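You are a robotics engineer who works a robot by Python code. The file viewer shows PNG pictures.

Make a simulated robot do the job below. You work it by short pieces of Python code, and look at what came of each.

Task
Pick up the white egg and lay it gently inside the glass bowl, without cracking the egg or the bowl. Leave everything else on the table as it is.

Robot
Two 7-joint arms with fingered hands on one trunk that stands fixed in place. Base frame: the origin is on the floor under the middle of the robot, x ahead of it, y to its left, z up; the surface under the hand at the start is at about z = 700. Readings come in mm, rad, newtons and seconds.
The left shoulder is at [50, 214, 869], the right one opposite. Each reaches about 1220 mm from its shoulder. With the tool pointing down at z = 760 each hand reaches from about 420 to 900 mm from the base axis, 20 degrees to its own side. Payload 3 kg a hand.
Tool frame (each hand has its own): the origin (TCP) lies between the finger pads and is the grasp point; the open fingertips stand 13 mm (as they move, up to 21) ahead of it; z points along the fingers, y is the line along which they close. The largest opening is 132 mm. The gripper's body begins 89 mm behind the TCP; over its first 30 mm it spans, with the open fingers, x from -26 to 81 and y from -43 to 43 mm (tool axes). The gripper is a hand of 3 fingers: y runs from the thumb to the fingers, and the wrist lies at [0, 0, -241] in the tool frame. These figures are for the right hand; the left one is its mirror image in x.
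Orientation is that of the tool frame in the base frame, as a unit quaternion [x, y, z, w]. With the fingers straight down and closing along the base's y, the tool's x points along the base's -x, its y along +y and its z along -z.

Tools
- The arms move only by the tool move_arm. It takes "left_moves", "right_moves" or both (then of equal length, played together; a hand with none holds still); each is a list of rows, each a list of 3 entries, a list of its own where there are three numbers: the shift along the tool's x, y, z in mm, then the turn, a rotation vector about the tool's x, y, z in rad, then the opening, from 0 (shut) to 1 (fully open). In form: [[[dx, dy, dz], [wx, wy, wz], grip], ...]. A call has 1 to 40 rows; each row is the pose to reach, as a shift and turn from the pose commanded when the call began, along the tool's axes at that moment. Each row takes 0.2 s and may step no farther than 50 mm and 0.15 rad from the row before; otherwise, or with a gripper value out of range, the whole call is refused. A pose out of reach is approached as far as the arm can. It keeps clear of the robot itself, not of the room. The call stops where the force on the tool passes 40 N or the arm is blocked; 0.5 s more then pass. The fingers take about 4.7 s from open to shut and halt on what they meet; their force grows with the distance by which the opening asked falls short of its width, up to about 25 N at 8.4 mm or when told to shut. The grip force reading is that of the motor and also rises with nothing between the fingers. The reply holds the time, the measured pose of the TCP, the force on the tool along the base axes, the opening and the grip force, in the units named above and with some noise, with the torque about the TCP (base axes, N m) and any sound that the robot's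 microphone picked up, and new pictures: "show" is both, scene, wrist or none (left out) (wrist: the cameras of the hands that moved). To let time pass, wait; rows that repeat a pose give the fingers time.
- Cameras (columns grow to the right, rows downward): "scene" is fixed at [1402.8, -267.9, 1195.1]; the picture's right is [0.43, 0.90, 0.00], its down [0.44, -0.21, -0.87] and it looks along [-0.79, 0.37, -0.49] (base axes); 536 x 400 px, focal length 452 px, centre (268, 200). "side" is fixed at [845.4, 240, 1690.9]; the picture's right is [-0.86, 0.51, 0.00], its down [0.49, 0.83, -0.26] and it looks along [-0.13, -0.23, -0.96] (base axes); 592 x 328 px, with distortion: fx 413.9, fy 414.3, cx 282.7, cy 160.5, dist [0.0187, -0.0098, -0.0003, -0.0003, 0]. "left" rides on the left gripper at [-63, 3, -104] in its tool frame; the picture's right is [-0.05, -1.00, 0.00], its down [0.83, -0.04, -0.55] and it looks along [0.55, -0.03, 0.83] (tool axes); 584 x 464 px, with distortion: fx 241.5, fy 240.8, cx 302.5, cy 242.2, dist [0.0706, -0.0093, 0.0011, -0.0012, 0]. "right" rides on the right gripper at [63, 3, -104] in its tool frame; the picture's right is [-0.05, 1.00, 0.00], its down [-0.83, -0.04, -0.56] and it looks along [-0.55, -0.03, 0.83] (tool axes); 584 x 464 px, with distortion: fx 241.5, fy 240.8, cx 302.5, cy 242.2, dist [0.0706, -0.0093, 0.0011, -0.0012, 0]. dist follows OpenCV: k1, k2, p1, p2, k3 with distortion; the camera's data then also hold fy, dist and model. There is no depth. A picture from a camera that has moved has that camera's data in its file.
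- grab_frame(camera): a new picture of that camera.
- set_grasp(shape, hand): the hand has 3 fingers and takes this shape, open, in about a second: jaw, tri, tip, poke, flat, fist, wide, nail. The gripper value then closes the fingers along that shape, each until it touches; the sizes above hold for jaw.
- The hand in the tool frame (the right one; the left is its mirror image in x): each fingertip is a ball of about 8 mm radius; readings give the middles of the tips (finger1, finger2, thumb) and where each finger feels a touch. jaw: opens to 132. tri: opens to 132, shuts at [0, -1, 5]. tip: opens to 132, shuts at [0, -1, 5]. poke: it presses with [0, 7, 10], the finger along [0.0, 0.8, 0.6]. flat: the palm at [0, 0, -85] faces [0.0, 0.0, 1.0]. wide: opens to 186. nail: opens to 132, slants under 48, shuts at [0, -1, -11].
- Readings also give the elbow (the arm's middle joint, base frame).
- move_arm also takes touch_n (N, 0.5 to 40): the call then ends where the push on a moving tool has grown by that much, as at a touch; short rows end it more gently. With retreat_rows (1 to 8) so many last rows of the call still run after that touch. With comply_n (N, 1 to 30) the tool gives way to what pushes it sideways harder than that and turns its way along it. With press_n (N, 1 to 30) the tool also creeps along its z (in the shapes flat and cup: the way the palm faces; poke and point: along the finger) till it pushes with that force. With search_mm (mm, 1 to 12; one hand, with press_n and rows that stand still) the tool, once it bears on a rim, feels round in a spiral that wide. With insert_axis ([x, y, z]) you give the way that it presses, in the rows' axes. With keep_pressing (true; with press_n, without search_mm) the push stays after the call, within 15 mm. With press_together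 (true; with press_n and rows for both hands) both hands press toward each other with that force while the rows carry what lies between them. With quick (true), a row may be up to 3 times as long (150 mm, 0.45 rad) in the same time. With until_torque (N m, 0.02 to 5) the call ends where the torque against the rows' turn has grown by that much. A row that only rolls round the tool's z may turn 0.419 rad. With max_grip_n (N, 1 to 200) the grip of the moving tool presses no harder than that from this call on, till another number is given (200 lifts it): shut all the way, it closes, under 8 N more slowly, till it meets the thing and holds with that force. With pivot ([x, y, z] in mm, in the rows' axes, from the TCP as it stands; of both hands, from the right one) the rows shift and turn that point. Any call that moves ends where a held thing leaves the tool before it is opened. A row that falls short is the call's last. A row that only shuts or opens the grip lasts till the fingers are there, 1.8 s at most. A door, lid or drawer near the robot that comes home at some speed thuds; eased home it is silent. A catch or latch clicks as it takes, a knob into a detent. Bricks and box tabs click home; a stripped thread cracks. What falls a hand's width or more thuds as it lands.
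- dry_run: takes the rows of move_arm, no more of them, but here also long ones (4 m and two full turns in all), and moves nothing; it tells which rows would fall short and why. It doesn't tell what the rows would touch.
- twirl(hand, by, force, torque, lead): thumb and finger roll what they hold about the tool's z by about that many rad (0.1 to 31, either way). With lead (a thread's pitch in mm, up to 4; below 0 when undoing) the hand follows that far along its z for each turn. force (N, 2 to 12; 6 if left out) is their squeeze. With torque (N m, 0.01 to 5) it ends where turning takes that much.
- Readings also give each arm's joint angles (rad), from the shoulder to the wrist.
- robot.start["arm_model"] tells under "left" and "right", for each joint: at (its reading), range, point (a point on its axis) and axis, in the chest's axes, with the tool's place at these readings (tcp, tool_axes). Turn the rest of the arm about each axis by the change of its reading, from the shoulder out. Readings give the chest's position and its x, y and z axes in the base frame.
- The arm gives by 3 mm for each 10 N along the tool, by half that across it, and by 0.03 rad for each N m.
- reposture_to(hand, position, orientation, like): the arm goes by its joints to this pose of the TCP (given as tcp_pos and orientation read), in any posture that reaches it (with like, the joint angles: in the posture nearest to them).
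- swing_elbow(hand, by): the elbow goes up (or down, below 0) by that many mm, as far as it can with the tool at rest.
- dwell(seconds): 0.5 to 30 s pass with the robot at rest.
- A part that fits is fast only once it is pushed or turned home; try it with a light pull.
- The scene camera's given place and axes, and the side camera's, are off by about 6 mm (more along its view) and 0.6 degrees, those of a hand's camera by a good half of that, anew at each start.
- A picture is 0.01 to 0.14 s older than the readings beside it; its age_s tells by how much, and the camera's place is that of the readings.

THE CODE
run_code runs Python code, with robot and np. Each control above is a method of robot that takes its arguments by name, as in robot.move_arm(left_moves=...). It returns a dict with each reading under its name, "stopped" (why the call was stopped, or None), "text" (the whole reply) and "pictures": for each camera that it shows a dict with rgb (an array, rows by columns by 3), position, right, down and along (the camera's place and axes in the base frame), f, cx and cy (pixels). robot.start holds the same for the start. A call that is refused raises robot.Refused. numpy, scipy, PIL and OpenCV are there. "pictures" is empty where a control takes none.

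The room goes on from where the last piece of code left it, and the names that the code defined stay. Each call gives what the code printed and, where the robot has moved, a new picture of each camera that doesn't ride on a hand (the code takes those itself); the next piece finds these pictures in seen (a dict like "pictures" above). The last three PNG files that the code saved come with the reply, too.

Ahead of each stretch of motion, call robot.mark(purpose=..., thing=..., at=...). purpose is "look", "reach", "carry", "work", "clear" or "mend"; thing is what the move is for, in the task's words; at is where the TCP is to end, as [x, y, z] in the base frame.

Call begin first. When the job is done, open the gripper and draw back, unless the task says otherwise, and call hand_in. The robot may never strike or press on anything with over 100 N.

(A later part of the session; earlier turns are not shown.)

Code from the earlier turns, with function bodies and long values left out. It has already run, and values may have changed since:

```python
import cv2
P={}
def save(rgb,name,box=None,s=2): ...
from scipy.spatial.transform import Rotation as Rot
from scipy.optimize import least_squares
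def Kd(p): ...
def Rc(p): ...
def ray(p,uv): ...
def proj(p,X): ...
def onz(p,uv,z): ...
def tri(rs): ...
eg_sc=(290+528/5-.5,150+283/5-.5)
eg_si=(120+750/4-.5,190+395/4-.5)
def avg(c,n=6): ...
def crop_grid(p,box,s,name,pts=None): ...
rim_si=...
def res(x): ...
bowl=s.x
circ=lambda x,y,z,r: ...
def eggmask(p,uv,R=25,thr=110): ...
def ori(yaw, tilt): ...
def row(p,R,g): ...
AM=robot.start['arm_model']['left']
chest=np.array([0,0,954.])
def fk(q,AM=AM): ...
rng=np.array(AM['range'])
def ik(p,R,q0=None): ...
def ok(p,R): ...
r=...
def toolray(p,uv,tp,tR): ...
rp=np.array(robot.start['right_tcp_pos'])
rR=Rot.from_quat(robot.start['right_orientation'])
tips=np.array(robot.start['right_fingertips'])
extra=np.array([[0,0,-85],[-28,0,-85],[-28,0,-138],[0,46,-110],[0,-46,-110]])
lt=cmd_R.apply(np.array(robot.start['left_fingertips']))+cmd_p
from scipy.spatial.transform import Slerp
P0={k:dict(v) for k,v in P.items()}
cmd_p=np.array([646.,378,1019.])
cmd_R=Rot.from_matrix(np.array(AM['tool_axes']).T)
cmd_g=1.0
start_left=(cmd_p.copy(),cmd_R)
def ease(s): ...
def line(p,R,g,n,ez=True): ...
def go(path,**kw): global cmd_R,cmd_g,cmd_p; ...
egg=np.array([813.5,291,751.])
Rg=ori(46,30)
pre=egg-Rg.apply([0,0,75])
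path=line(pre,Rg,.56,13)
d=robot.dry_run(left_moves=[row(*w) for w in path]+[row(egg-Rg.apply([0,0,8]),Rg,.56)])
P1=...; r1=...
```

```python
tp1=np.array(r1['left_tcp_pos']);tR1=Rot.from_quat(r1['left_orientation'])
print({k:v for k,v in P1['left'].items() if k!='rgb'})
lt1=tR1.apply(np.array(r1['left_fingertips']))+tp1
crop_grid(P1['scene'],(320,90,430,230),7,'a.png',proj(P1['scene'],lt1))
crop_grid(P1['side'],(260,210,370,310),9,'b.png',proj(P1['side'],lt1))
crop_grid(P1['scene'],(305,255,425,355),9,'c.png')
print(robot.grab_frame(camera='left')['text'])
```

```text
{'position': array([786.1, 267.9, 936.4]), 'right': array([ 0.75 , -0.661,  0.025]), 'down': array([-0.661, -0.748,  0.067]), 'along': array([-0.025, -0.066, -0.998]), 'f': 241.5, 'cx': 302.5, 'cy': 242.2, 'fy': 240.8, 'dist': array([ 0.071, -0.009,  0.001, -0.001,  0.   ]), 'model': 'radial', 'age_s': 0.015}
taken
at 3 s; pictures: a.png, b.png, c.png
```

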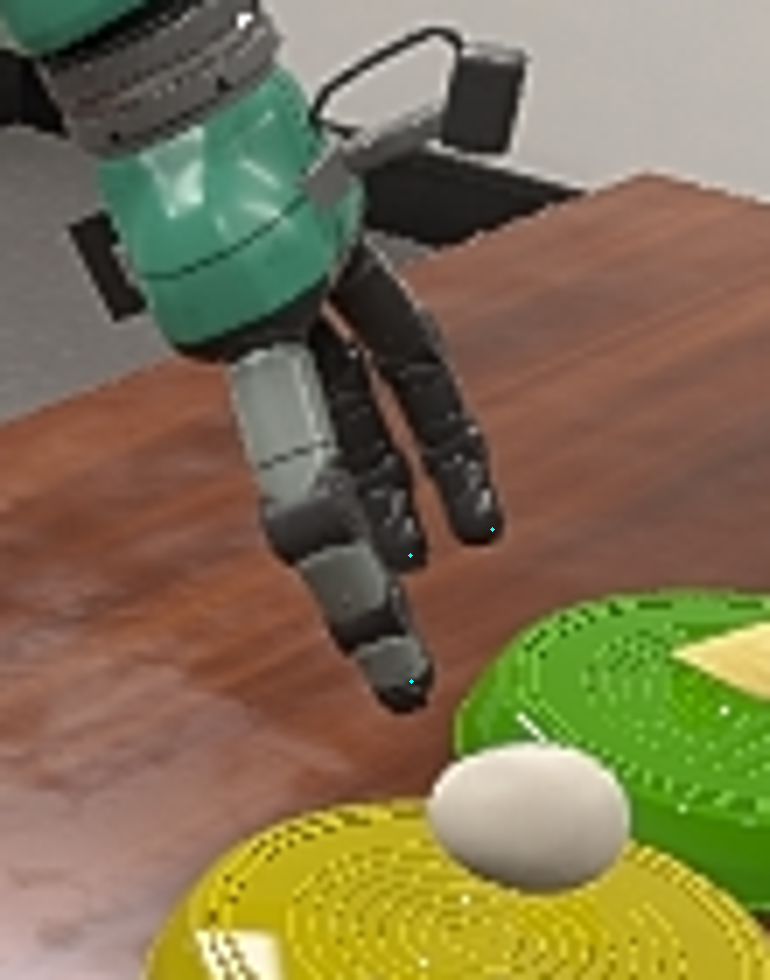

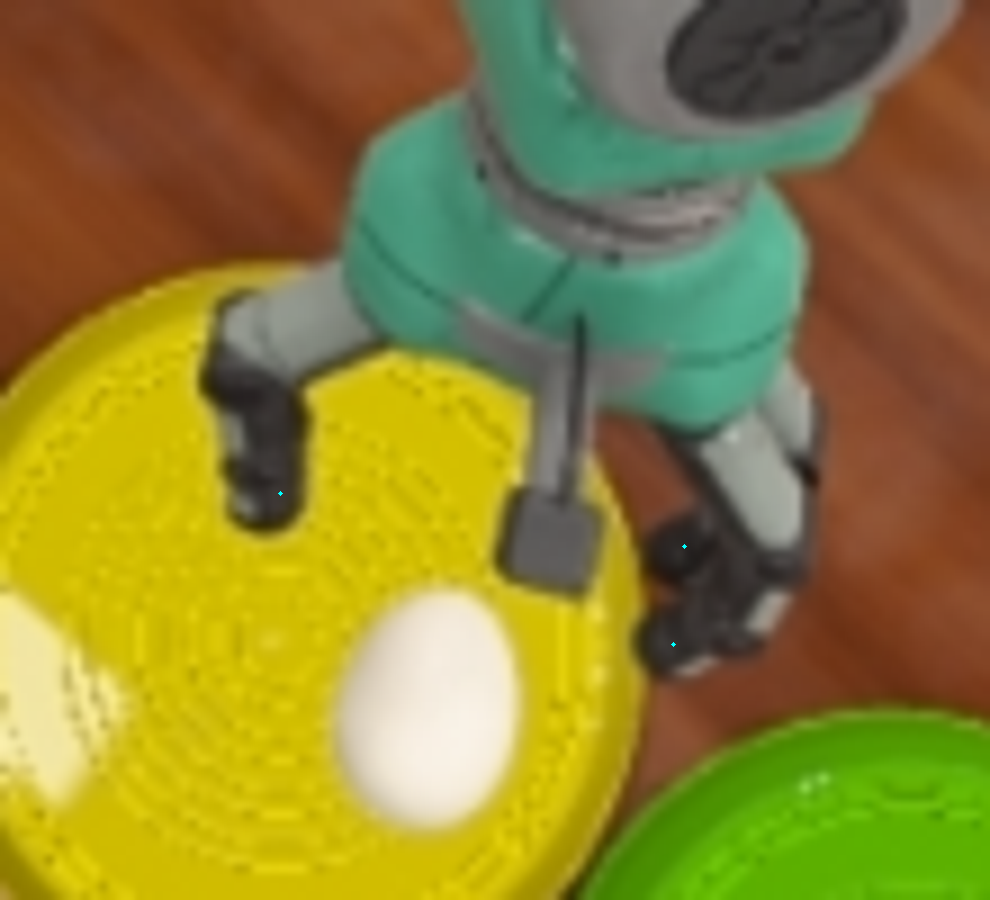

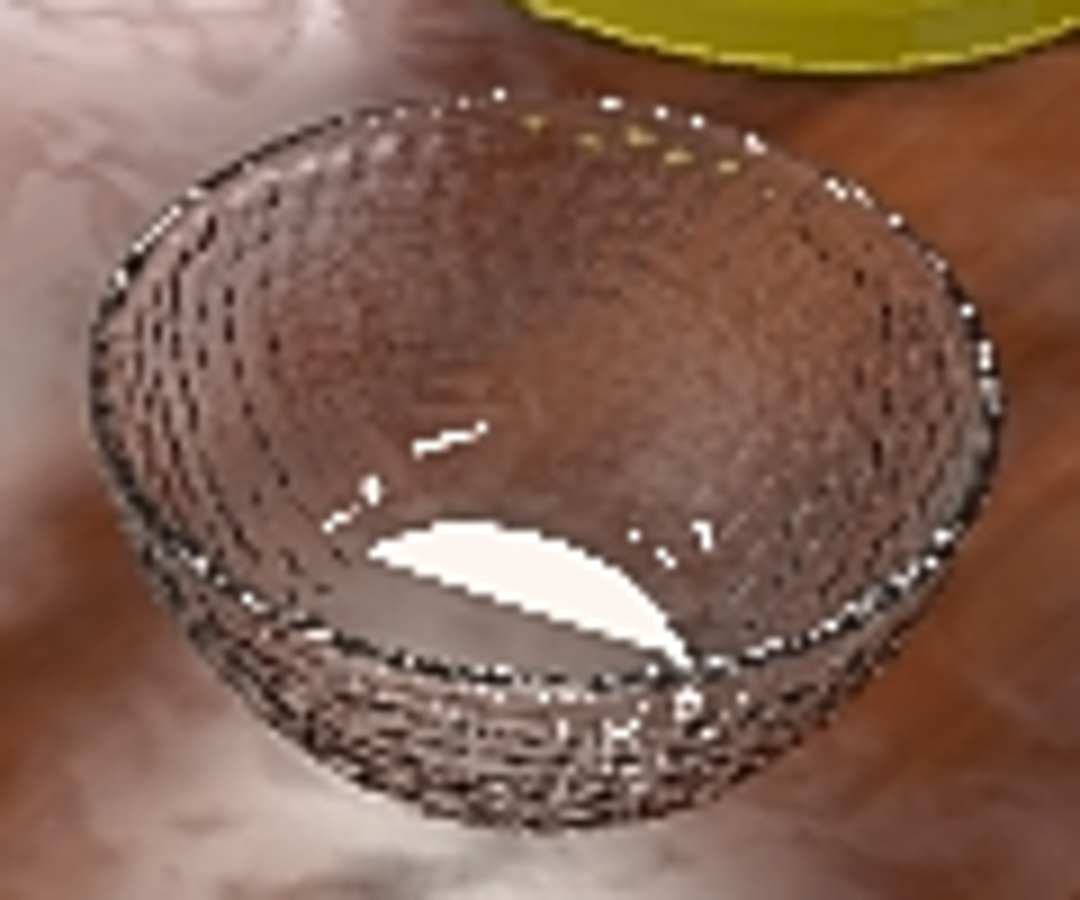

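```python
def px(uv,s,o=(0,0)): return np.array(uv,float)/s-.5+np.array(o)
def adj(p,d):
    p=dict(p);R=Rc(p);p['position']=np.array(p['position'])+R.T@d[:3]
    R2=Rot.from_rotvec(d[3:]).as_matrix()@R;p['right'],p['down'],p['along']=R2;return p
V={'sc':(P0['scene'],0),'si':(P0['side'],1),'l0':(P0['left'],2),'l1':(P1['left'],2),'r0':(P0['right'],3)}
rt=rR.apply(tips)+rp
known=[('sc',rt[2],px((143,903),7,(60,0))),('sc',rt[1],px((735,800),7,(60,0))),
('sc',lt[2],px((166,552),10,(350,0))),('sc',lt[0],px((692,472),10,(350,0))),('sc',lt[1],px((601,456),10,(350,0))),
('sc',lt1[2],px((402,684),7,(320,90))),('sc',lt1[0],px((476,520),7,(320,90))),('sc',lt1[1],px((402,546),7,(320,90))),
('si',lt[2],px((160,198),7,(380,220))),('si',lt1[2],px((265,497),9,(260,210))),('si',lt1[0],px((668,641),9,(260,210))),('si',lt1[1],px((680,550),9,(260,210))),
('si',rt[1],px((600,120),2)),('si',rt[0],px((619,107),2)),
('l0',lt[0],px((266,398),2)),('l0',lt[1],px((300,480),2)),('l0',lt[2],px((885,468),2)),
('l1',lt1[0],px((398,400),2)),('l1',lt1[1],px((415,482),2)),('l1',lt1[2],px((775,460),2)),
('r0',rt[0],px((900,403),2)),('r0',rt[1],px((872,482),2)),('r0',rt[2],px((305,473),2))]
free=[[('sc',(62,252)),('si',(251,39.5)),('r0',px((359,237),2))],
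[('si',(77.3,200)),('r0',px((552,744),2))],
[('sc',px((465,935),7,(320,90))),('si',px((270,640),9,(260,210))),('l1',px((675,385),2))],
[('sc',px((530,817),7,(320,90))),('si',px((429,709),9,(260,210))),('l1',px((588,352),2))]]
rim_sc=px([(97,370),(122,275),(190,197),(270,148),(375,112),(500,94),(610,103),(697,122),(757,142),(840,188),(897,220),(968,310),(990,385),(980,480),(943,537),(860,610),(740,660),(600,683),(460,670),(320,632),(205,565),(125,470)],9,(305,255))
circs=[[('sc',rim_sc),('si',rim_si),('r0',px([(172,490),(200,570),(330,642),(490,652),(620,605),(720,470)],8,(330,310)))],
[('sc',px([(253,415),(275,465),(350,520),(450,556),(550,566),(650,550),(715,505),(735,460)],5,(290,150))),
 ('si',px([(521,370),(570,245),(685,196),(800,245),(847,365),(790,497),(685,539),(565,488)],4,(120,190))),
 ('l1',px([(471,385),(530,528),(668,585),(870,380),(812,240),(675,181),(530,243)],2))]]
def res(x):
    D=x[:24].reshape(4,6);F=x[24:24+3*len(free)].reshape(-1,3);C=x[24+3*len(free):].reshape(-1,4)
    A={k:adj(p,D[i]) for k,(p,i) in V.items()}
    r=[(D/np.array([[4,4,7,.007,.007,.007]]*2+[[2.5,2.5,4,.004,.004,.004]]*2)).ravel()]
    for v,X,uv in known:
        dist=np.linalg.norm(X-A[v]['position']);sg=np.hypot(.5,1.2*A[v]['f']/dist)
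        r.append((proj(A[v],X)[0]-uv)/sg)
    for X,obs in zip(F,free):
        for v,uv in obs: r.append((proj(A[v],X)[0]-uv)/(.5 if v in('sc','si') else 1))
    for c,obs in zip(C,circs):
        for v,pts in obs:
            t=np.linspace(0,2*np.pi,240);pp=proj(A[v],np.c_[c[0]+c[3]*np.cos(t),c[1]+c[3]*np.sin(t),c[2]+0*t])
            for uv in pts:
                j=np.argmin(np.linalg.norm((pp[:-1]+pp[1:])/2-uv,axis=1));e=pp[j+1]-pp[j];w=uv-pp[j]
                r.append([(e[0]*w[1]-e[1]*w[0])/np.linalg.norm(e)/.8])
    r.append([(F[0,2]-F[1,2])/.5,(C[1,2]-F[0,2]-2)/2])
    return np.concatenate(r)
x0=np.r_[np.zeros(24),612,-322,700,1180,-210,700,840,260,730,egg,bowl,845,260,702,98]
s=least_squares(res,x0,x_scale=np.r_[np.tile([1,1,1,.002,.002,.002],4),np.ones(len(x0)-24)],loss='soft_l1')
D=s.x[:24].reshape(4,6);print(D);print(s.x[24:36].reshape(-1,3));print(s.x[36:].reshape(-1,4));print(s.fun.round(1))
A={k:adj(p,D[i]) for k,(p,i) in V.items()};xba=s.x.copy()
```

```text
[[ -1.2     1.464 -14.735  -0.     -0.001  -0.009]
 [  1.4     2.818   1.665  -0.003  -0.001   0.001]
 [  4.571   1.318   3.275   0.     -0.001  -0.001]
 [  0.526  -1.799  -0.728  -0.001  -0.003   0.005]]
[[ 607.574 -327.643  698.411]
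 [1181.953 -158.437  698.381]
 [ 833.866  261.907  726.405]
 [ 812.578  293.749  745.846]]
[[1021.918   62.124  767.476   69.581]
 [ 835.305  261.335  701.934   93.483]]
[-0.3  0.4 -2.1 -0.  -0.1 -1.3  0.3  0.7  0.2 -0.4 -0.1  0.1  1.8  0.5
  0.8  0.  -0.2 -0.4  0.2 -0.7 -0.2 -0.2 -0.8  1.3  0.3  1.2 -0.5  0.6
  0.6 -0.8  0.  -0.   0.1 -0.4 -0.5 -2.3  0.5  0.2 -0.9  0.3  0.5  0.7
  0.9 -0.6 -0.5  0.5 -0.5 -0.6  0.2  0.8 -1.3  0.5  1.2 -0.9  0.6  0.4
 -0.1  0.6 -1.2 -1.  -0.8  0.7  0.1  0.3 -0.6 -0.3  0.6  0.6 -0.4 -0.6
 -0.1 -0.1  0.3 -0.3  0.1  0.4  0.1 -0.  -0.1  0.4  4.4  0.2  3.4 -0.8
  0.7  0.3  0.   0.   0.2  0.   0.1  0.   0.3 -2.1 -3.3 -3.1 -2.  -0.3
  0.4  1.1  1.6  1.6  2.9  2.2  0.8 -0.8 -2.2 -2.2 -1.3  0.3  1.1  2.5
  3.   2.1 -0.5 -0.7 -0.5 -0.3  0.3  0.3  0.6 -0.1 -0.1 -0.5 -0.1 -0.
  0.2 -0.2  1.  -1.   0.3  1.6  0.3 -1.2 -0.6 -0.2 -0.3  0.2  0.2  0.2
 -0.8  0.3 -0.4 -0.3  0.2  0.7  0.1 -0.1  0.2  0.7  0.2  0.1 -0.1  0.4
 -0.1  0.1 -0.6  0.1  0.8]
at 3 s; pictures: none, as the robot has not moved
```

```python
def ring(c,n=240):
    t=np.linspace(0,2*np.pi,n);r=c[3]+c[6]*np.cos(2*t)+c[7]*np.sin(2*t)
    return np.c_[c[0]+r*np.cos(t),c[1]+r*np.sin(t),c[2]+c[4]*np.cos(t)+c[5]*np.sin(t)]
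def curve_res(p,X,pts):
    pp=proj(p,X);r=[]
    for uv in pts:
        j=np.argmin(np.linalg.norm((pp[:-1]+pp[1:])/2-uv,axis=1));e=pp[j+1]-pp[j];w=uv-pp[j]
        r.append((e[0]*w[1]-e[1]*w[0])/np.linalg.norm(e))
    return r
for name,w in (('tilt',[0,0,10,10]),('ell',[10,10,0,0]),('both',[.05,.05,.05,.05])):
    f=lambda c:np.r_[np.concatenate([curve_res(A[v],ring(c),pts) for v,pts in circs[0]]),c[4:]*w]
    s=least_squares(f,[1022,62,767,69,0,0,0,0]);print(name,s.x,np.std(s.fun))
rimfit=s.x
crop_grid(A['r0'],(330,310,440,410),8,'c.png',proj(A['r0'],ring(rimfit,50)))
crop_grid(A['si'],(130,203,214,287),11,'b.png',proj(A['si'],ring(rimfit,50)))
crop_grid(A['sc'],(305,255,425,355),9,'a.png',proj(A['sc'],ring(rimfit,50)))
```

```text
tilt [1021.606   62.013  766.306   69.203    2.809    4.723   -0.019   -0.001] 0.4417460513964111
ell [1022.509   62.287  767.343   69.423    0.017    0.047   -2.138   -0.544] 0.8232994480578785
both [1021.784   62.053  766.449   69.185    2.369    4.212   -0.605   -0.031] 0.4142334326921234
at 3 s; pictures: c.png, b.png, a.png
```

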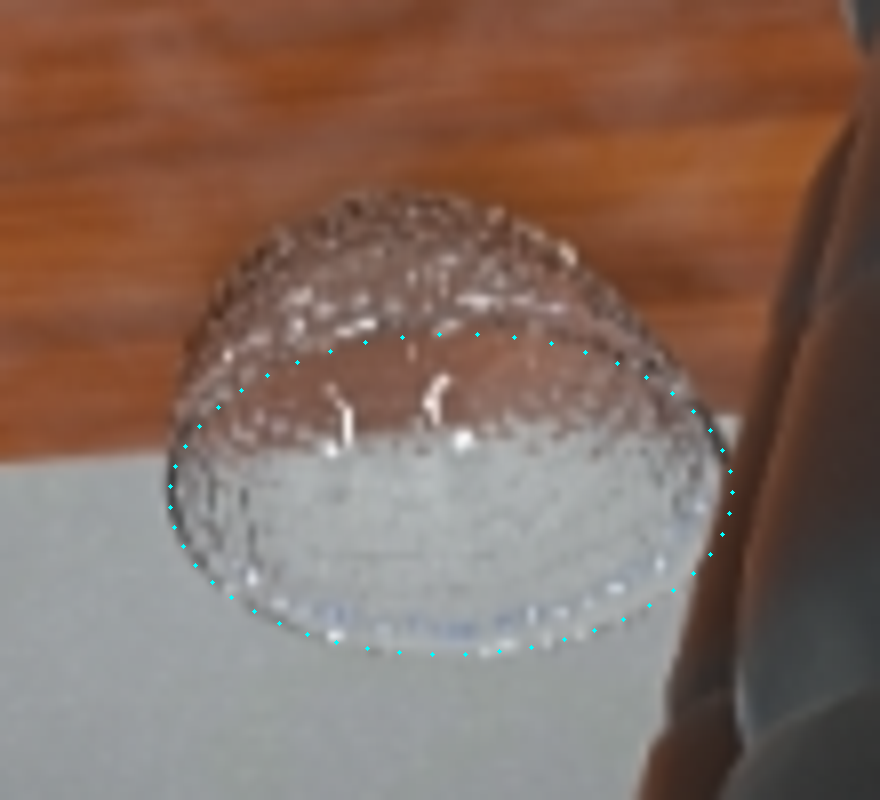

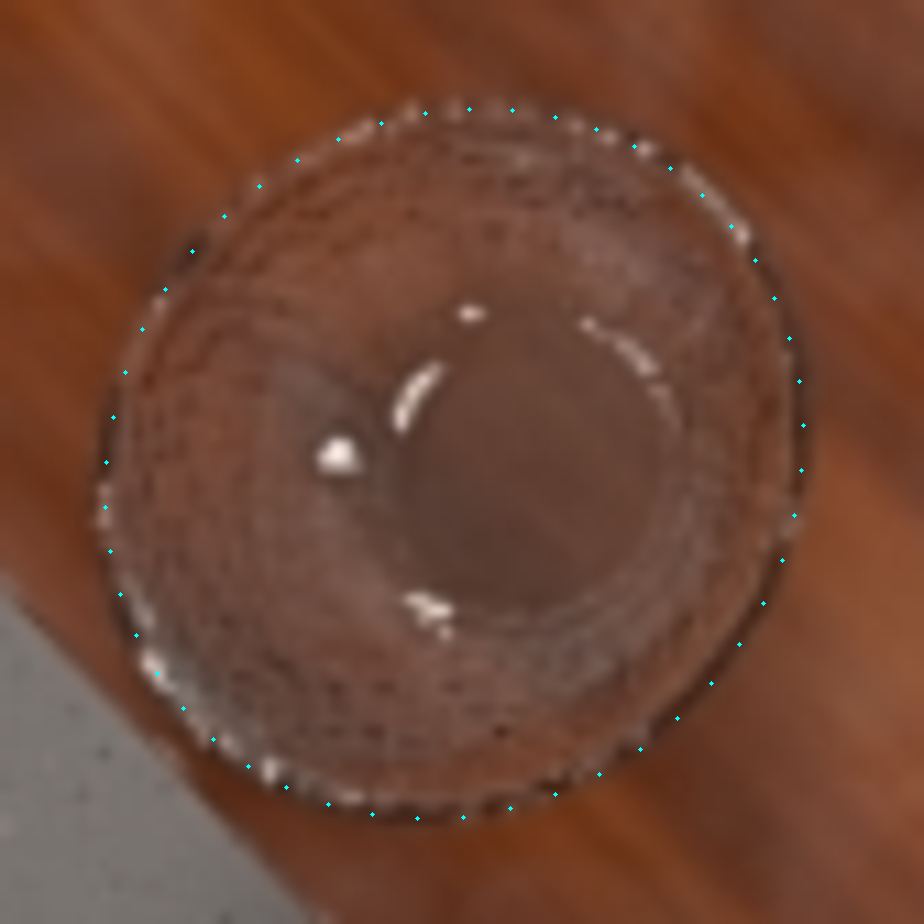

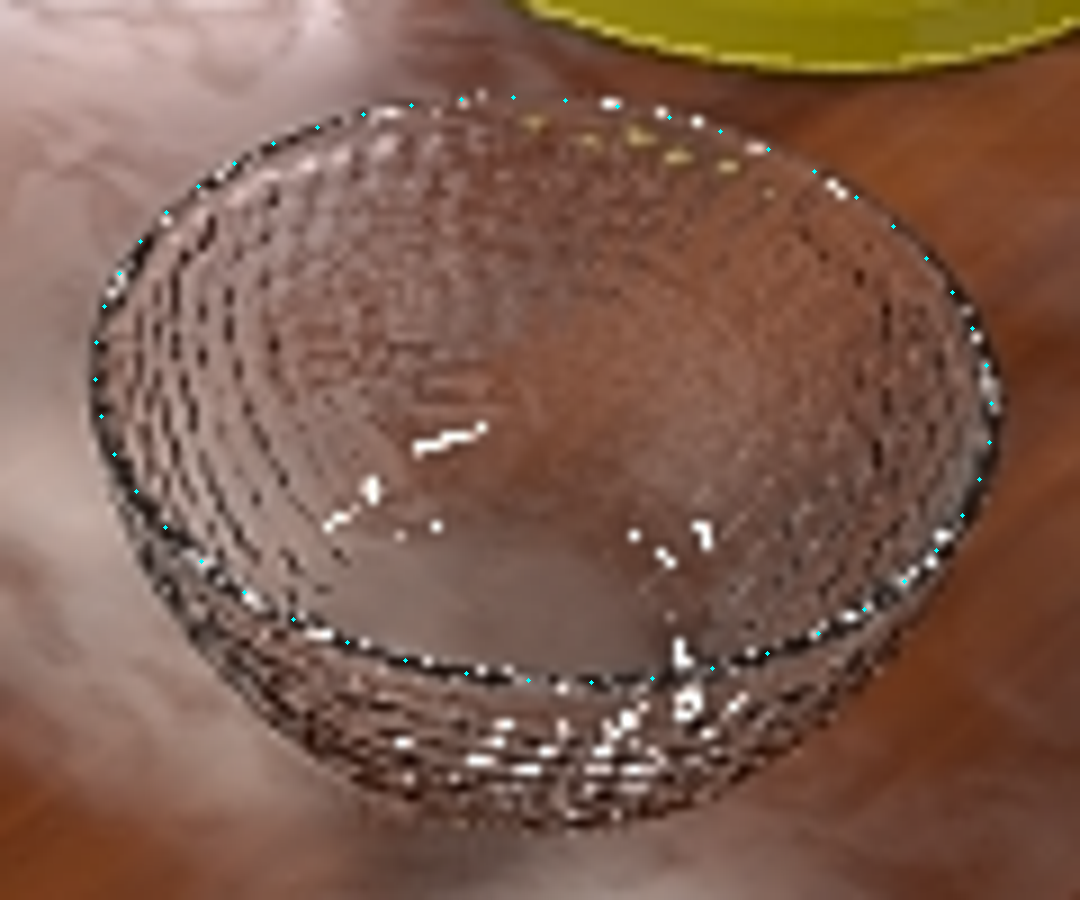

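```python
fl_sc=px([(368,552),(410,532),(470,521),(550,535),(620,570),(665,615),(690,660)],9,(305,255))
fl_si=px([(400,480),(430,570),(520,607),(620,560),(662,470),(625,375),(540,335),(445,385)],11,(130,203))
s=least_squares(lambda c:np.r_[curve_res(A['sc'],ring(np.r_[c,0,0,0,0]),fl_sc),curve_res(A['si'],ring(np.r_[c,0,0,0,0]),fl_si)],[1022,62,705,28]);print('floor',s.x,np.std(s.fun));floor=s.x
sil=[('sc',px([(135,540),(190,640),(260,715),(350,785),(450,820),(560,833),(680,815),(780,755),(870,675),(940,570)],9,(305,255))),
('r0',px([(178,380),(215,295),(270,232),(340,197),(410,188),(490,208),(570,250),(640,325),(700,410)],8,(330,310)))]
for z in range(699,770,6):
    print(z,[ (np.array([np.hypot(*(onz(A[v],uv,z)[:2]-[1022,62])) for uv in pts])).round().astype(int).tolist() for v,pts in sil])
for v,tp,tR,L in (('l0',*start_left,(((105,510),-23.5),((190,405),-22),((965,585),-12),((935,480),-10))),('l1',tp1,tR1,(((125,507),-23.5),((290,402),-22),((985,592),-12),((830,478),-10)))):
    for uv,x in L:
        o,d=toolray(A[v],px(uv,2),tp,tR);print(v,uv,o+d*(x-o[0])/d[0])
for uv,x in (((24,535),-23.5),((212,490),-23.5),((900,580),-12),((1074,635),-12)):
    o,d=toolray(A['l1'],px(uv,2),tp1,tR1);print(uv,o+d*(x-o[0])/d[0])
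```

```text
floor [1021.964   62.68   706.571   28.205] 0.5463871588919673
699 [[66, 51, 41, 37, 34, 35, 39, 47, 62, 84], [77, 47, 35, 34, 35, 39, 55, 86, 129]]
705 [[64, 51, 44, 42, 40, 40, 43, 47, 60, 80], [72, 47, 41, 43, 43, 43, 53, 79, 120]]
711 [[62, 52, 47, 47, 45, 45, 47, 49, 59, 76], [67, 49, 49, 51, 52, 49, 53, 73, 111]]
717 [[61, 54, 51, 52, 51, 51, 51, 51, 58, 73], [64, 52, 56, 60, 60, 55, 55, 69, 102]]
723 [[61, 56, 55, 57, 57, 57, 56, 54, 58, 70], [62, 57, 64, 69, 69, 62, 58, 65, 94]]
729 [[62, 59, 60, 63, 63, 62, 60, 57, 59, 68], [62, 63, 73, 78, 77, 70, 63, 63, 87]]
735 [[63, 63, 64, 68, 69, 68, 66, 61, 60, 67], [63, 70, 81, 87, 86, 78, 68, 63, 80]]
741 [[65, 67, 69, 74, 74, 74, 71, 65, 62, 66], [66, 77, 89, 95, 95, 86, 75, 64, 75]]
747 [[67, 71, 74, 79, 80, 79, 76, 69, 65, 65], [70, 85, 98, 104, 103, 94, 82, 67, 71]]
753 [[70, 75, 80, 85, 86, 85, 81, 74, 68, 66], [76, 93, 107, 113, 112, 103, 89, 71, 69]]
759 [[73, 80, 85, 90, 92, 91, 87, 79, 72, 67], [82, 101, 115, 122, 121, 111, 97, 77, 68]]
765 [[77, 85, 90, 96, 97, 96, 92, 84, 75, 69], [89, 109, 124, 131, 130, 120, 105, 83, 70]]
l0 (105, 510) [-23.5    55.412 -54.258]
l0 (190, 405) [-22.     67.887 -23.132]
l0 (965, 585) [-12.    -55.085 -49.895]
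l0 (935, 480) [-10.    -70.017 -17.726]
l1 (125, 507) [-23.5    51.09  -53.458]
l1 (290, 402) [-22.     50.954 -20.451]
l1 (985, 592) [-12.    -58.674 -50.446]
l1 (830, 478) [-10.    -50.183 -18.388]
(24, 535) [-23.5    56.479 -58.704]
(212, 490) [-23.5    44.473 -49.51 ]
(900, 580) [-12.    -47.751 -48.922]
(1074, 635) [-12.    -65.131 -57.309]
at 3 s; pictures: none, as the robot has not moved
```

```python
from scipy.optimize import minimize, differential_evolution
bc=np.array([1021.9,62.3])
prof=np.array([(0,703.5),(28,703.5),(33,704.5),(37.5,706.5),(43,711),(49,717),(52.7,723),(56,729),(59,735),(61.7,741),(63.8,747),(65.8,753),(67.3,759),(69.2,765.5)]) # wall middle, half thickness 2
def bowl_sd(X):
    d=X[:,:2]-bc;r=np.hypot(*d.T);a=np.arctan2(d[:,1],d[:,0])
    dz=2.6*np.cos(a)+4.5*np.sin(a)
    pz=prof[None,:,1]+dz[:,None]*((prof[:,1]-703.5)/62)[None,:]
    pr=np.broadcast_to(prof[:,0],pz.shape)
    ar,az=pr[:,:-1],pz[:,:-1];er,ez=np.diff(pr,axis=1),np.diff(pz,axis=1)
    t=np.clip(((r[:,None]-ar)*er+(X[:,2:3]-az)*ez)/(er**2+ez**2),0,1)
    dd=np.hypot(r[:,None]-ar-t*er,X[:,2:3]-az-t*ez)
    return dd.min(1)-2
def hand_pts(w,fk_=50,tk=-57):
    y=w/2+8;S=[];lab=[]
    for x in (-12,12):
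        J=np.array([(x,30,-93,10.5),(x,fk_,-53,10.5),(x,41+(y-29.5)*.62,-21,9.5),(x,y,5,8)])
        for i in range(3):
            for s in np.linspace(0,1,7): S.append(J[i]+(J[i+1]-J[i])*s);lab.append(f'f{x}_{i+s:.1f}')
    J=np.array([(0,-28,-90,12),(0,tk,-50,12),(0,-37-(y-29.5)*.7,-18,10),(0,-y-.5,4.5,8.5)])
    for i in range(3):
        for s in np.linspace(0,1,7): S.append(J[i]+(J[i+1]-J[i])*s);lab.append(f't_{i+s:.1f}')
    for yy in np.linspace(-36,36,9): S.append((20,yy,-95,9));lab.append('palm')
    for yy in (-7,7): S.append((34,yy,-100,3));lab.append('block')
    return np.array(S),lab
u=np.random.default_rng(0).normal(size=(500,3));u/=np.linalg.norm(u,axis=1)[:,None]
def egg_pts(tpick,off=(0,0,6)): return ori(0,tpick).inv().apply(u*[28.5,21.5,21.5])+off
def pose_of(x): return np.array(x[:3]),ori(x[3],x[4])*Rot.from_euler('z',x[5],degrees=True)
def reach(p,R):
    w=p+R.apply([0,0,-241]);return np.hypot(w[0]-50,w[1]-214),w[2]
for p,t in (([1015,60,736],35),([1015,60,736],34),([1022,60,736],37),([1022,60,736],36),([1030,55,738],39),([1030,55,738],38),([1038,55,740],41),([1038,55,740],40)): print(reach(np.array(p),ori(-9,t)))
H,lab=hand_pts(50)
def opt(dzmax,tpick=30,off=(0,0,6),seed=0):
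    E=egg_pts(tpick,off)
    def ev(x):
        p,R=pose_of(x);c=bowl_sd(R.apply(H[:,:3])+p)-H[:,3];e=bowl_sd(R.apply(E)+p).min();ec=p+R.apply(off)
        return c,e,ec,reach(p,R)[0]
    def f(x):
        c,e,ec,rr=ev(x);return -c.min()+5*abs(e)+3*max(0,ec[2]-727-dzmax)+3*max(0,rr-838)
    s=differential_evolution(f,[(1010,1062),(35,85),(725,760),(-35,15),(33,55),(-70,70)],seed=seed,maxiter=120,popsize=12,tol=1e-3,polish=False)
    c,e,ec,rr=ev(s.x);o=np.argsort(c)[:6]
    print(dzmax,tpick,s.x.round(1),'egg',(ec-np.r_[bc,727]).round(1),round(e,1),round(rr),[(lab[i],round(c[i],1)) for i in o]);return s.x
for dz in (1,4,8,12): opt(dz)
```

```text
(np.float64(838.9790161049165), np.float64(933.4156426736471))
(np.float64(842.4454443155712), np.float64(935.798054985765))
(np.float64(839.0865555671807), np.float64(928.4711579213975))
(np.float64(842.4677303384298), np.float64(930.9730956443624))
(np.float64(841.1497392967586), np.float64(925.2921767111301))
(np.float64(844.4415056319784), np.float64(927.91059161922))
(np.float64(842.6025994205785), np.float64(921.8850088336881))
(np.float64(845.8009976137292), np.float64(924.6167107916738))
1 30 [1010.    35.   731.1   14.9   55.    53.6] egg [ -7.1 -26.    0.7] -0.0 803 [('t_3.0', np.float64(-1.0)), ('t_2.8', np.float64(-0.7)), ('t_2.7', np.float64(0.0)), ('t_2.5', np.float64(1.2)), ('t_2.3', np.float64(2.5)), ('t_2.2', np.float64(3.9))]
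4 30 [1010.    35.   731.1   14.9   55.    53.9] egg [ -7.1 -26.    0.7] -0.0 803 [('t_3.0', np.float64(-1.0)), ('t_2.8', np.float64(-0.6)), ('t_2.7', np.float64(0.0)), ('t_2.5', np.float64(1.2)), ('t_2.3', np.float64(2.5)), ('t_2.2', np.float64(3.9))]
8 30 [1044.6   56.3  739.3   -8.5   44.6   -1.6] egg [26.9 -6.6  8. ] -0.0 838 [('f12_1.0', np.float64(3.2)), ('f12_1.0', np.float64(3.2)), ('t_1.2', np.float64(3.2)), ('t_3.0', np.float64(3.2)), ('t_1.0', np.float64(3.9)), ('t_1.0', np.float64(3.9))]
12 30 [1010.    35.   731.1   14.8   55.    53.6] egg [ -7.1 -26.    0.7] 0.0 803 [('t_3.0', np.float64(-1.0)), ('t_2.8', np.float64(-0.7)), ('t_2.7', np.float64(0.0)), ('t_2.5', np.float64(1.2)), ('t_2.3', np.float64(2.5)), ('t_2.2', np.float64(3.9))]
at 3 s; pictures: none, as the robot has not moved
```

```python
def opt(dzmax,tpick=30,off=(0,0,6),w=50,x0=(1040,56,738,-9,43,0),rmax=839,HH=None,E=None):
    E=egg_pts(tpick,off) if E is None else E;H,lab=hand_pts(w) if HH is None else HH
    def ev(x):
        p,R=pose_of(x);c=bowl_sd(R.apply(H[:,:3])+p)-H[:,3];e=bowl_sd(R.apply(E)+p);ec=p+R.apply(off)
        return c,e,ec,reach(p,R)[0]
    def con(x):
        c,e,ec,rr=ev(x);return np.r_[c-x[6],e,727+dzmax-ec[2],rmax-rr]
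    s=minimize(lambda x:-x[6],np.r_[x0,0],constraints={'type':'ineq','fun':con},method='SLSQP',options={'maxiter':200})
    c,e,ec,rr=ev(s.x);o=np.argsort(c)[:6]
    print(dzmax,tpick,s.x.round(1),'egg',(ec-np.r_[bc,727]).round(1),'gap',round(e.min(),1),round(rr),[(lab[i],float(round(c[i],1))) for i in o]);return s.x
for dz in (1,3,5,8,12): opt(dz)
for r_ in (-40,-20,20,40): opt(5,x0=(1040,56,738,-9,43,r_))
print('egg lower in hand')
for dz in (1,3,5,8): opt(dz,off=(3,0,8))
print('vertical pick')
for dz in (4,6,8): opt(dz,tpick=0)
```

```text
1 30 [1039.1   53.8  732.4  -10.7   42.6   -8.2    0.7] egg [21.2 -9.2  1. ] gap 0.5 839 [('t_3.0', 0.7), ('t_1.2', 0.7), ('f12_1.0', 0.7), ('f12_1.0', 0.7), ('t_1.3', 1.3), ('t_1.0', 2.0)]
3 30 [1038.6   53.4  734.4  -11.2   42.5   -7.5    1.5] egg [20.7 -9.7  3. ] gap 2.0 839 [('f12_1.0', 1.5), ('f12_1.0', 1.5), ('t_3.0', 1.5), ('t_1.3', 1.5), ('t_1.2', 1.5), ('f12_0.8', 2.8)]
5 30 [1040.    53.9  736.4  -10.9   42.9   -5.7    2.3] egg [22.1 -9.2  5. ] gap 2.0 839 [('t_3.0', 2.3), ('t_1.3', 2.3), ('t_1.2', 2.3), ('f12_1.0', 2.3), ('f12_1.0', 2.3), ('t_1.5', 3.8)]
8 30 [1041.8   54.6  739.4  -10.4   43.4   -3.1    3.5] egg [24.  -8.4  8. ] gap 2.0 839 [('t_1.2', 3.5), ('t_3.0', 3.5), ('f12_1.0', 3.5), ('f12_1.0', 3.5), ('t_1.3', 3.5), ('t_1.5', 4.9)]
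12 30 [1039.1   53.1  743.4  -11.1   42.6   -3.5    5.2] egg [ 21.1 -10.   12. ] gap 5.9 839 [('f12_1.0', 5.2), ('f12_1.0', 5.2), ('t_1.3', 5.2), ('t_1.5', 5.2), ('t_3.0', 5.2), ('t_1.7', 6.4)]
5 30 [1040.    53.9  736.4  -10.9   42.9   -5.7    2.3] egg [22.1 -9.2  5. ] gap 2.0 839 [('f12_1.0', 2.3), ('f12_1.0', 2.3), ('t_1.2', 2.3), ('t_1.3', 2.3), ('t_3.0', 2.3), ('t_1.5', 3.8)]
5 30 [1040.    53.9  736.4  -10.9   42.9   -5.7    2.3] egg [22.1 -9.2  5. ] gap 2.0 839 [('f12_1.0', 2.3), ('f12_1.0', 2.3), ('t_1.3', 2.3), ('t_3.0', 2.3), ('t_1.2', 2.3), ('t_1.5', 3.8)]
5 30 [1040.    53.9  736.4  -10.9   42.9   -5.7    2.3] egg [22.1 -9.2  5. ] gap 2.0 839 [('t_1.2', 2.3), ('t_3.0', 2.3), ('f12_1.0', 2.3), ('f12_1.0', 2.3), ('t_1.3', 2.3), ('t_1.5', 3.8)]
5 30 [1040.    53.9  736.4  -10.9   42.9   -5.7    2.3] egg [22.1 -9.2  5. ] gap 2.0 839 [('t_3.0', 2.3), ('t_1.3', 2.3), ('t_1.2', 2.3), ('f12_1.0', 2.3), ('f12_1.0', 2.3), ('t_1.5', 3.8)]
egg lower in hand
1 30 [1039.6   53.7  735.9  -11.    42.8   -6.2    2.1] egg [20.8 -9.5  1. ] gap 0.6 839 [('t_1.3', 2.1), ('t_3.0', 2.1), ('t_1.2', 2.1), ('f12_1.0', 2.1), ('f12_1.0', 2.1), ('f12_0.8', 3.6)]
3 30 [1040.9   54.2  737.9  -10.7   43.1   -4.4    2.9] egg [22.2 -8.9  3. ] gap 1.0 839 [('t_3.0', 2.9), ('t_1.3', 2.9), ('t_1.2', 2.9), ('f12_1.0', 2.9), ('f12_1.0', 2.9), ('t_1.5', 4.3)]
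5 30 [1042.1   54.7  739.9  -10.3   43.5   -2.7    3.7] egg [23.5 -8.3  5. ] gap 1.1 839 [('t_1.3', 3.7), ('f12_1.0', 3.7), ('f12_1.0', 3.7), ('t_3.0', 3.7), ('t_1.2', 3.7), ('t_1.5', 5.0)]
8 30 [1039.5   53.2  742.9  -11.    42.7   -3.5    5. ] egg [20.7 -9.9  8. ] gap 4.4 839 [('t_3.0', 5.0), ('f12_1.0', 5.0), ('f12_1.0', 5.0), ('t_1.3', 5.0), ('t_1.5', 5.1), ('t_1.2', 6.1)]
vertical pick
4 0 [1039.3   53.6  735.4  -11.1   42.7   -6.6    1.9] egg [21.4 -9.5  4. ] gap 0.7 839 [('t_3.0', 1.9), ('t_1.3', 1.9), ('t_1.2', 1.9), ('f12_1.0', 1.9), ('f12_1.0', 1.9), ('f12_0.8', 3.3)]
6 0 [1040.6   54.1  737.4  -10.8   43.    -4.8    2.7] egg [22.7 -9.   6. ] gap 2.6 839 [('t_3.0', 2.7), ('t_1.3', 2.7), ('t_1.2', 2.7), ('f12_1.0', 2.7), ('f12_1.0', 2.7), ('t_1.5', 4.2)]
8 0 [1041.8   54.6  739.4  -10.4   43.4   -3.1    3.5] egg [24.  -8.4  8. ] gap 4.6 839 [('t_1.2', 3.5), ('t_3.0', 3.5), ('f12_1.0', 3.5), ('f12_1.0', 3.5), ('t_1.3', 3.5), ('t_1.5', 4.9)]
at 3 s; pictures: none, as the robot has not moved
```

```python
def contour(p,uv,half,thr,S=6):
    x0,y0=int(uv[0])-half,int(uv[1])-half
    im=cv2.resize(p['rgb'][y0:y0+2*half,x0:x0+2*half],None,fx=S,fy=S,interpolation=cv2.INTER_CUBIC)
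    m=(im[...,2]>thr).astype(np.uint8);n,lab=cv2.connectedComponents(m);m=(lab==lab[half*S,half*S]).astype(np.uint8)
    ct=max(cv2.findContours(m,cv2.RETR_EXTERNAL,cv2.CHAIN_APPROX_NONE)[0],key=len)
    pts=(ct[:,0]+.5)/S-.5+[x0,y0];return pts[::max(1,len(pts)//24)]
esil=[('l1',contour(P1['left'],(294,176),50,125)),('si',contour(P0['side'],eg_si,20,115)),
('sc',px([(130,345),(160,265),(250,208),(370,190),(480,212),(560,275),(592,370),(570,455),(500,520),(390,545),(270,515),(175,440)],16,(int(eg_sc[0])-22,int(eg_sc[1])-22)))]
tt,ph=np.meshgrid(np.linspace(0,np.pi,50),np.linspace(0,2*np.pi,72))
def eggsurf(e):
    a,b,k=e[5:8];c=np.cos(tt).ravel();r=b*np.sin(tt).ravel()*(1+k*c)
    X=np.c_[a*c,r*np.cos(ph).ravel(),r*np.sin(ph).ravel()]
    return Rot.from_euler('ZY',e[3:5],degrees=True).apply(X)+e[:3]
def eres(e,views=None):
    X=eggsurf(e);r=[]
    for v,pts in (views or esil):
        h=cv2.convexHull(proj(A[v],X).astype(np.float32))
        r+=[cv2.pointPolygonTest(h,(float(a),float(b)),True) for a,b in pts]
    return np.array(r)
e0=np.array([812.6,293.7,746,46,0,28.5,21.7,.1]);sc_=np.array([1,1,1,3,3,1,1,.03])
s=least_squares(lambda d:eres(e0+(d-1)*sc_),np.ones(8),diff_step=.05);ef=e0+(s.x-1)*sc_;print(ef,np.std(s.fun))
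print('in tool',tR1.inv().apply(ef[:3]-tp1), 'cmd-meas',cmd_p-tp1,(cmd_R*tR1.inv()).as_rotvec())
```

```text
[811.553 292.596 745.709  43.409   1.782  28.349  21.8     0.1  ] 0.2504224154265879
in tool [ 1.053  1.193 79.812] cmd-meas [2.25  0.325 0.652] [-0.001  0.001  0.001]
at 3 s; pictures: none, as the robot has not moved
```

```python
Rg=ori(43.5,30)
G=ef[:3]+2*np.array([np.cos(np.radians(43.5)),np.sin(np.radians(43.5)),0])
tg=G+[0,0,2.5]-Rg.apply([0,-1,5])
bias=(cmd_p-tp1)*.7
robot.mark(purpose='reach',thing='white egg',at=list(map(float,tg)))
r2=go(line(tg+bias,Rg,.45,7))
tp2=np.array(r2['left_tcp_pos']);tR2=Rot.from_quat(r2['left_orientation']);print(tg,tp2)
P2={c:avg(c,3) for c in ('left','scene','side')}
A['l2']=adj(P2['left'],D[2])
h=cv2.convexHull(proj(A['l2'],eggsurf(ef)).astype(np.float32))[:,0]
crop_grid(P2['left'],(0,0,584,464),2,'c.png',np.r_[h[::2],proj(A['l2'],tR2.apply(r2['left_fingertips'])+tp2)])
crop_grid(P2['scene'],(335,130,445,240),8,'a.png')
```

```text
clock: 4.8
left_tcp_pos: [811.3, 292.9, 751.8]
left_orientation: [-0.359, 0.897, 0.097, 0.238]
left_ft_force: [-0.4, 0.3, 0.4]
left_ft_torque: [0.0, 0.04, -0.01]
left_grip_width: 59.6
left_grip_force: 0.0
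left_shape: jaw
left_fingertips: [[-12.4, 38.0, 5.7], [11.8, 38.1, 4.6], [-0.1, -38.4, 4.5]]
left_joint angles: [0.513, 0.339, -0.466, 0.253, -0.058, 0.229, 2.763]
left_elbow: [511.5, 187.8, 1153.1]
right_tcp_pos: [605.6, -175.5, 939.2]
right_orientation: [-0.095, 0.995, 0.0, 0.0]
right_ft_force: [-0.3, 0.8, 0.7]
right_ft_torque: [0.0, -0.02, -0.01]
right_grip_width: 131.7
right_grip_force: 0.0
right_shape: jaw
right_fingertips: [[11.9, 73.5, 5.4], [-11.4, 73.9, 4.5], [-0.2, -74.9, 3.9]]
right_joint angles: [-0.04, 0.164, -0.03, 0.38, 0.058, 0.375, -1.717]
right_elbow: [401.9, -182.0, 1367.0]
left joints allow a turn about the tool's z of: [5.934, -0.175]
chest position: [0.5, -0.5, 953.9]
chest axes: [[1.0, 0.0, 0.0], [0.0, 1.0, 0.0], [0.0, 0.0, 1.0]]
[810.502 292.977 752.539] [811.3 292.9 751.8]
at 5 s; pictures: scene, side, c.png, a.png
```

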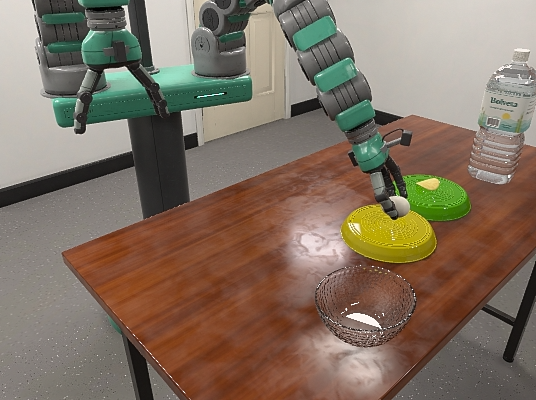

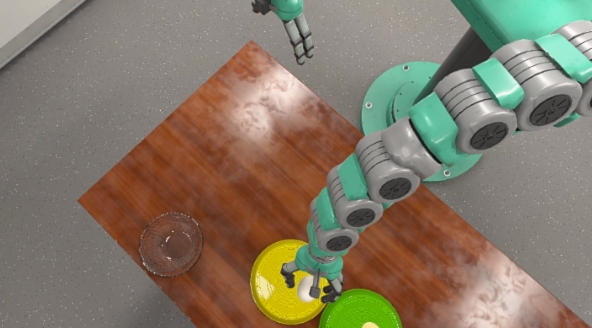

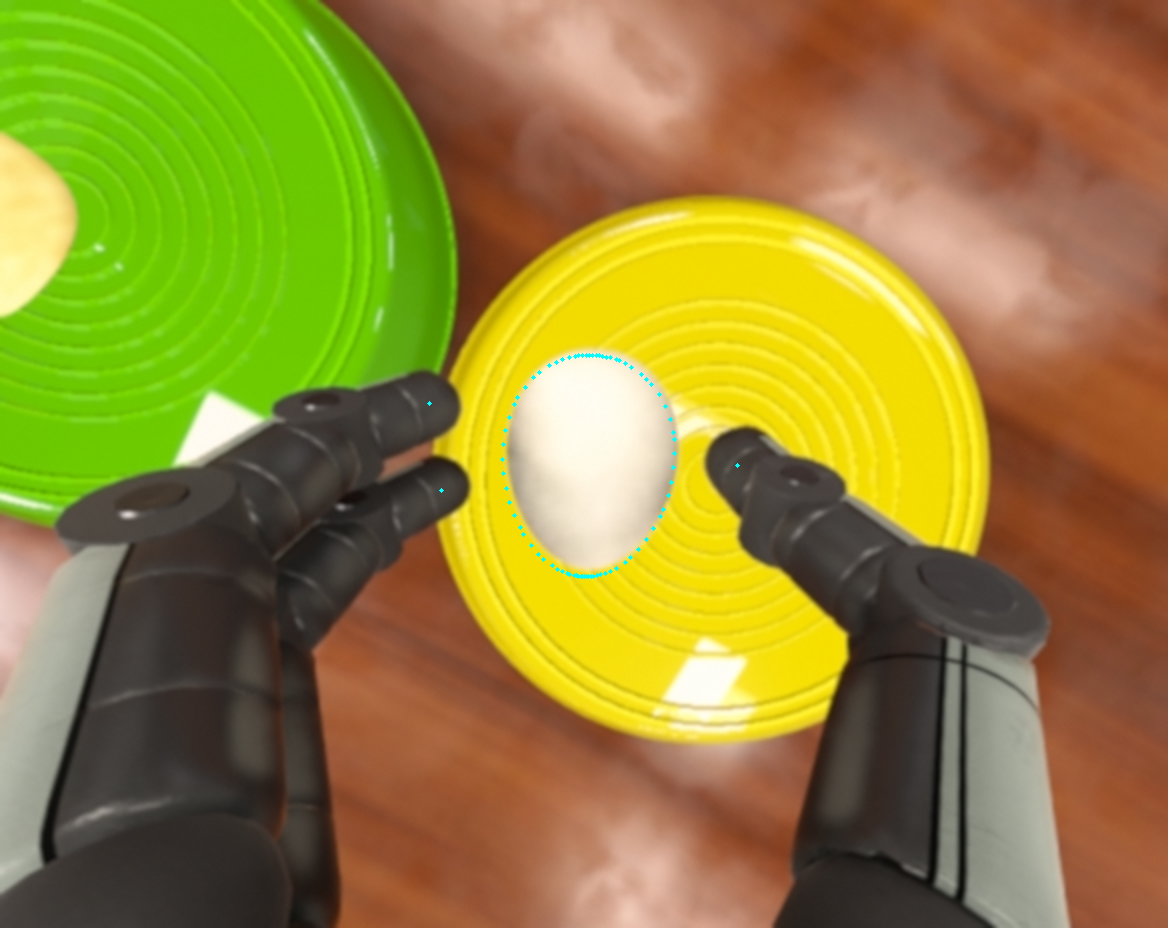

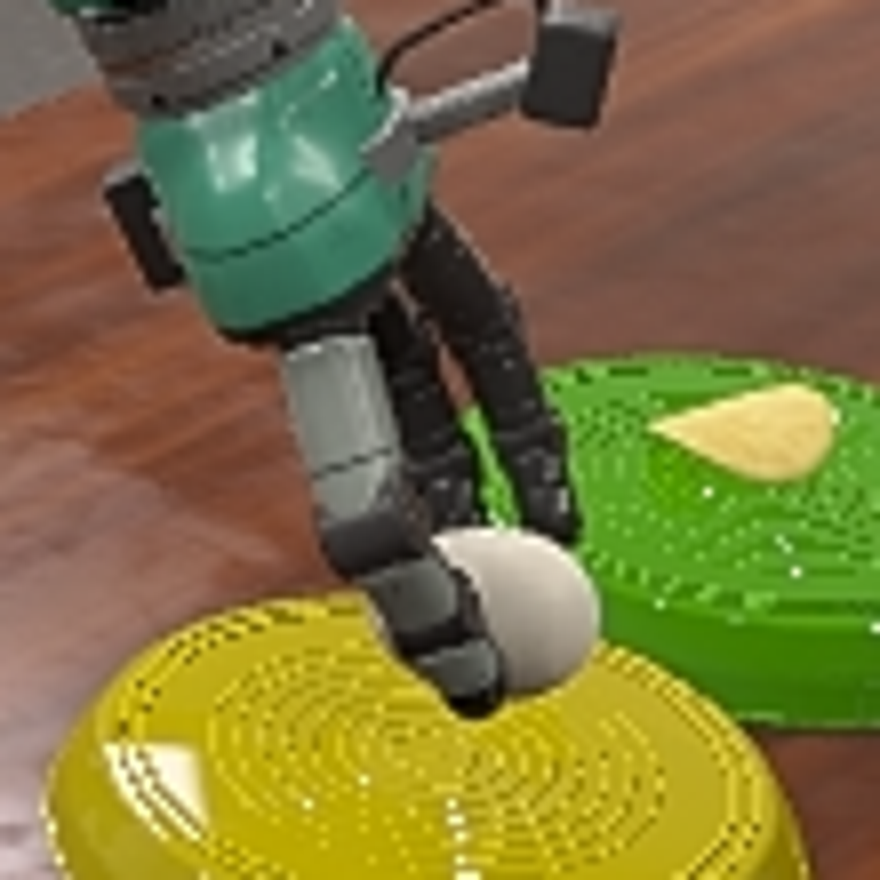

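```python
r3=go([(cmd_p,cmd_R,0.0)],max_grip_n=4)
P3={c:avg(c,2) for c in ('left','scene')}
crop_grid(P3['left'],(0,0,584,464),2,'c.png')
crop_grid(P3['scene'],(335,130,445,240),8,'a.png')
```

```text
clock: 6.5
left_tcp_pos: [811.2, 292.7, 751.9]
left_orientation: [-0.359, 0.897, 0.096, 0.238]
left_ft_force: [0.4, -0.1, 0.3]
left_mean force: [-0.04, -0.05, 0.1]
left_ft_torque: [0.0, -0.01, -0.03]
left_grip_width: 37.2
left_grip_force: 4.5
left_shape: jaw
left_fingertips: [[-12.0, 26.2, 5.2], [11.8, 27.5, 5.6], [-0.1, -27.9, 4.2]]
left_touch: [[-9.0, 20.3, 7.4], [9.6, 20.7, 5.9], [0.6, -19.9, 4.2]]
left_joint angles: [0.513, 0.337, -0.466, 0.255, -0.056, 0.229, 2.761]
left_elbow: [511.5, 187.8, 1153.1]
right_tcp_pos: [605.6, -175.5, 939.2]
right_orientation: [-0.095, 0.995, 0.0, 0.0]
right_ft_force: [0.3, 0.9, 0.5]
right_mean force: [0.26, -0.13, 0.05]
right_ft_torque: [0.02, 0.0, 0.0]
right_grip_width: 131.7
right_grip_force: 0.0
right_shape: jaw
right_fingertips: [[11.9, 73.5, 5.4], [-11.4, 73.9, 4.5], [-0.2, -74.9, 3.9]]
right_joint angles: [-0.04, 0.164, -0.03, 0.38, 0.058, 0.375, -1.717]
right_elbow: [401.9, -182.0, 1367.0]
left joints allow a turn about the tool's z of: [5.934, -0.175]
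chest position: [0.5, -0.5, 953.9]
chest axes: [[1.0, 0.0, 0.0], [0.0, 1.0, 0.0], [0.0, 0.0, 1.0]]
at 7 s; pictures: scene, side, c.png, a.png
```

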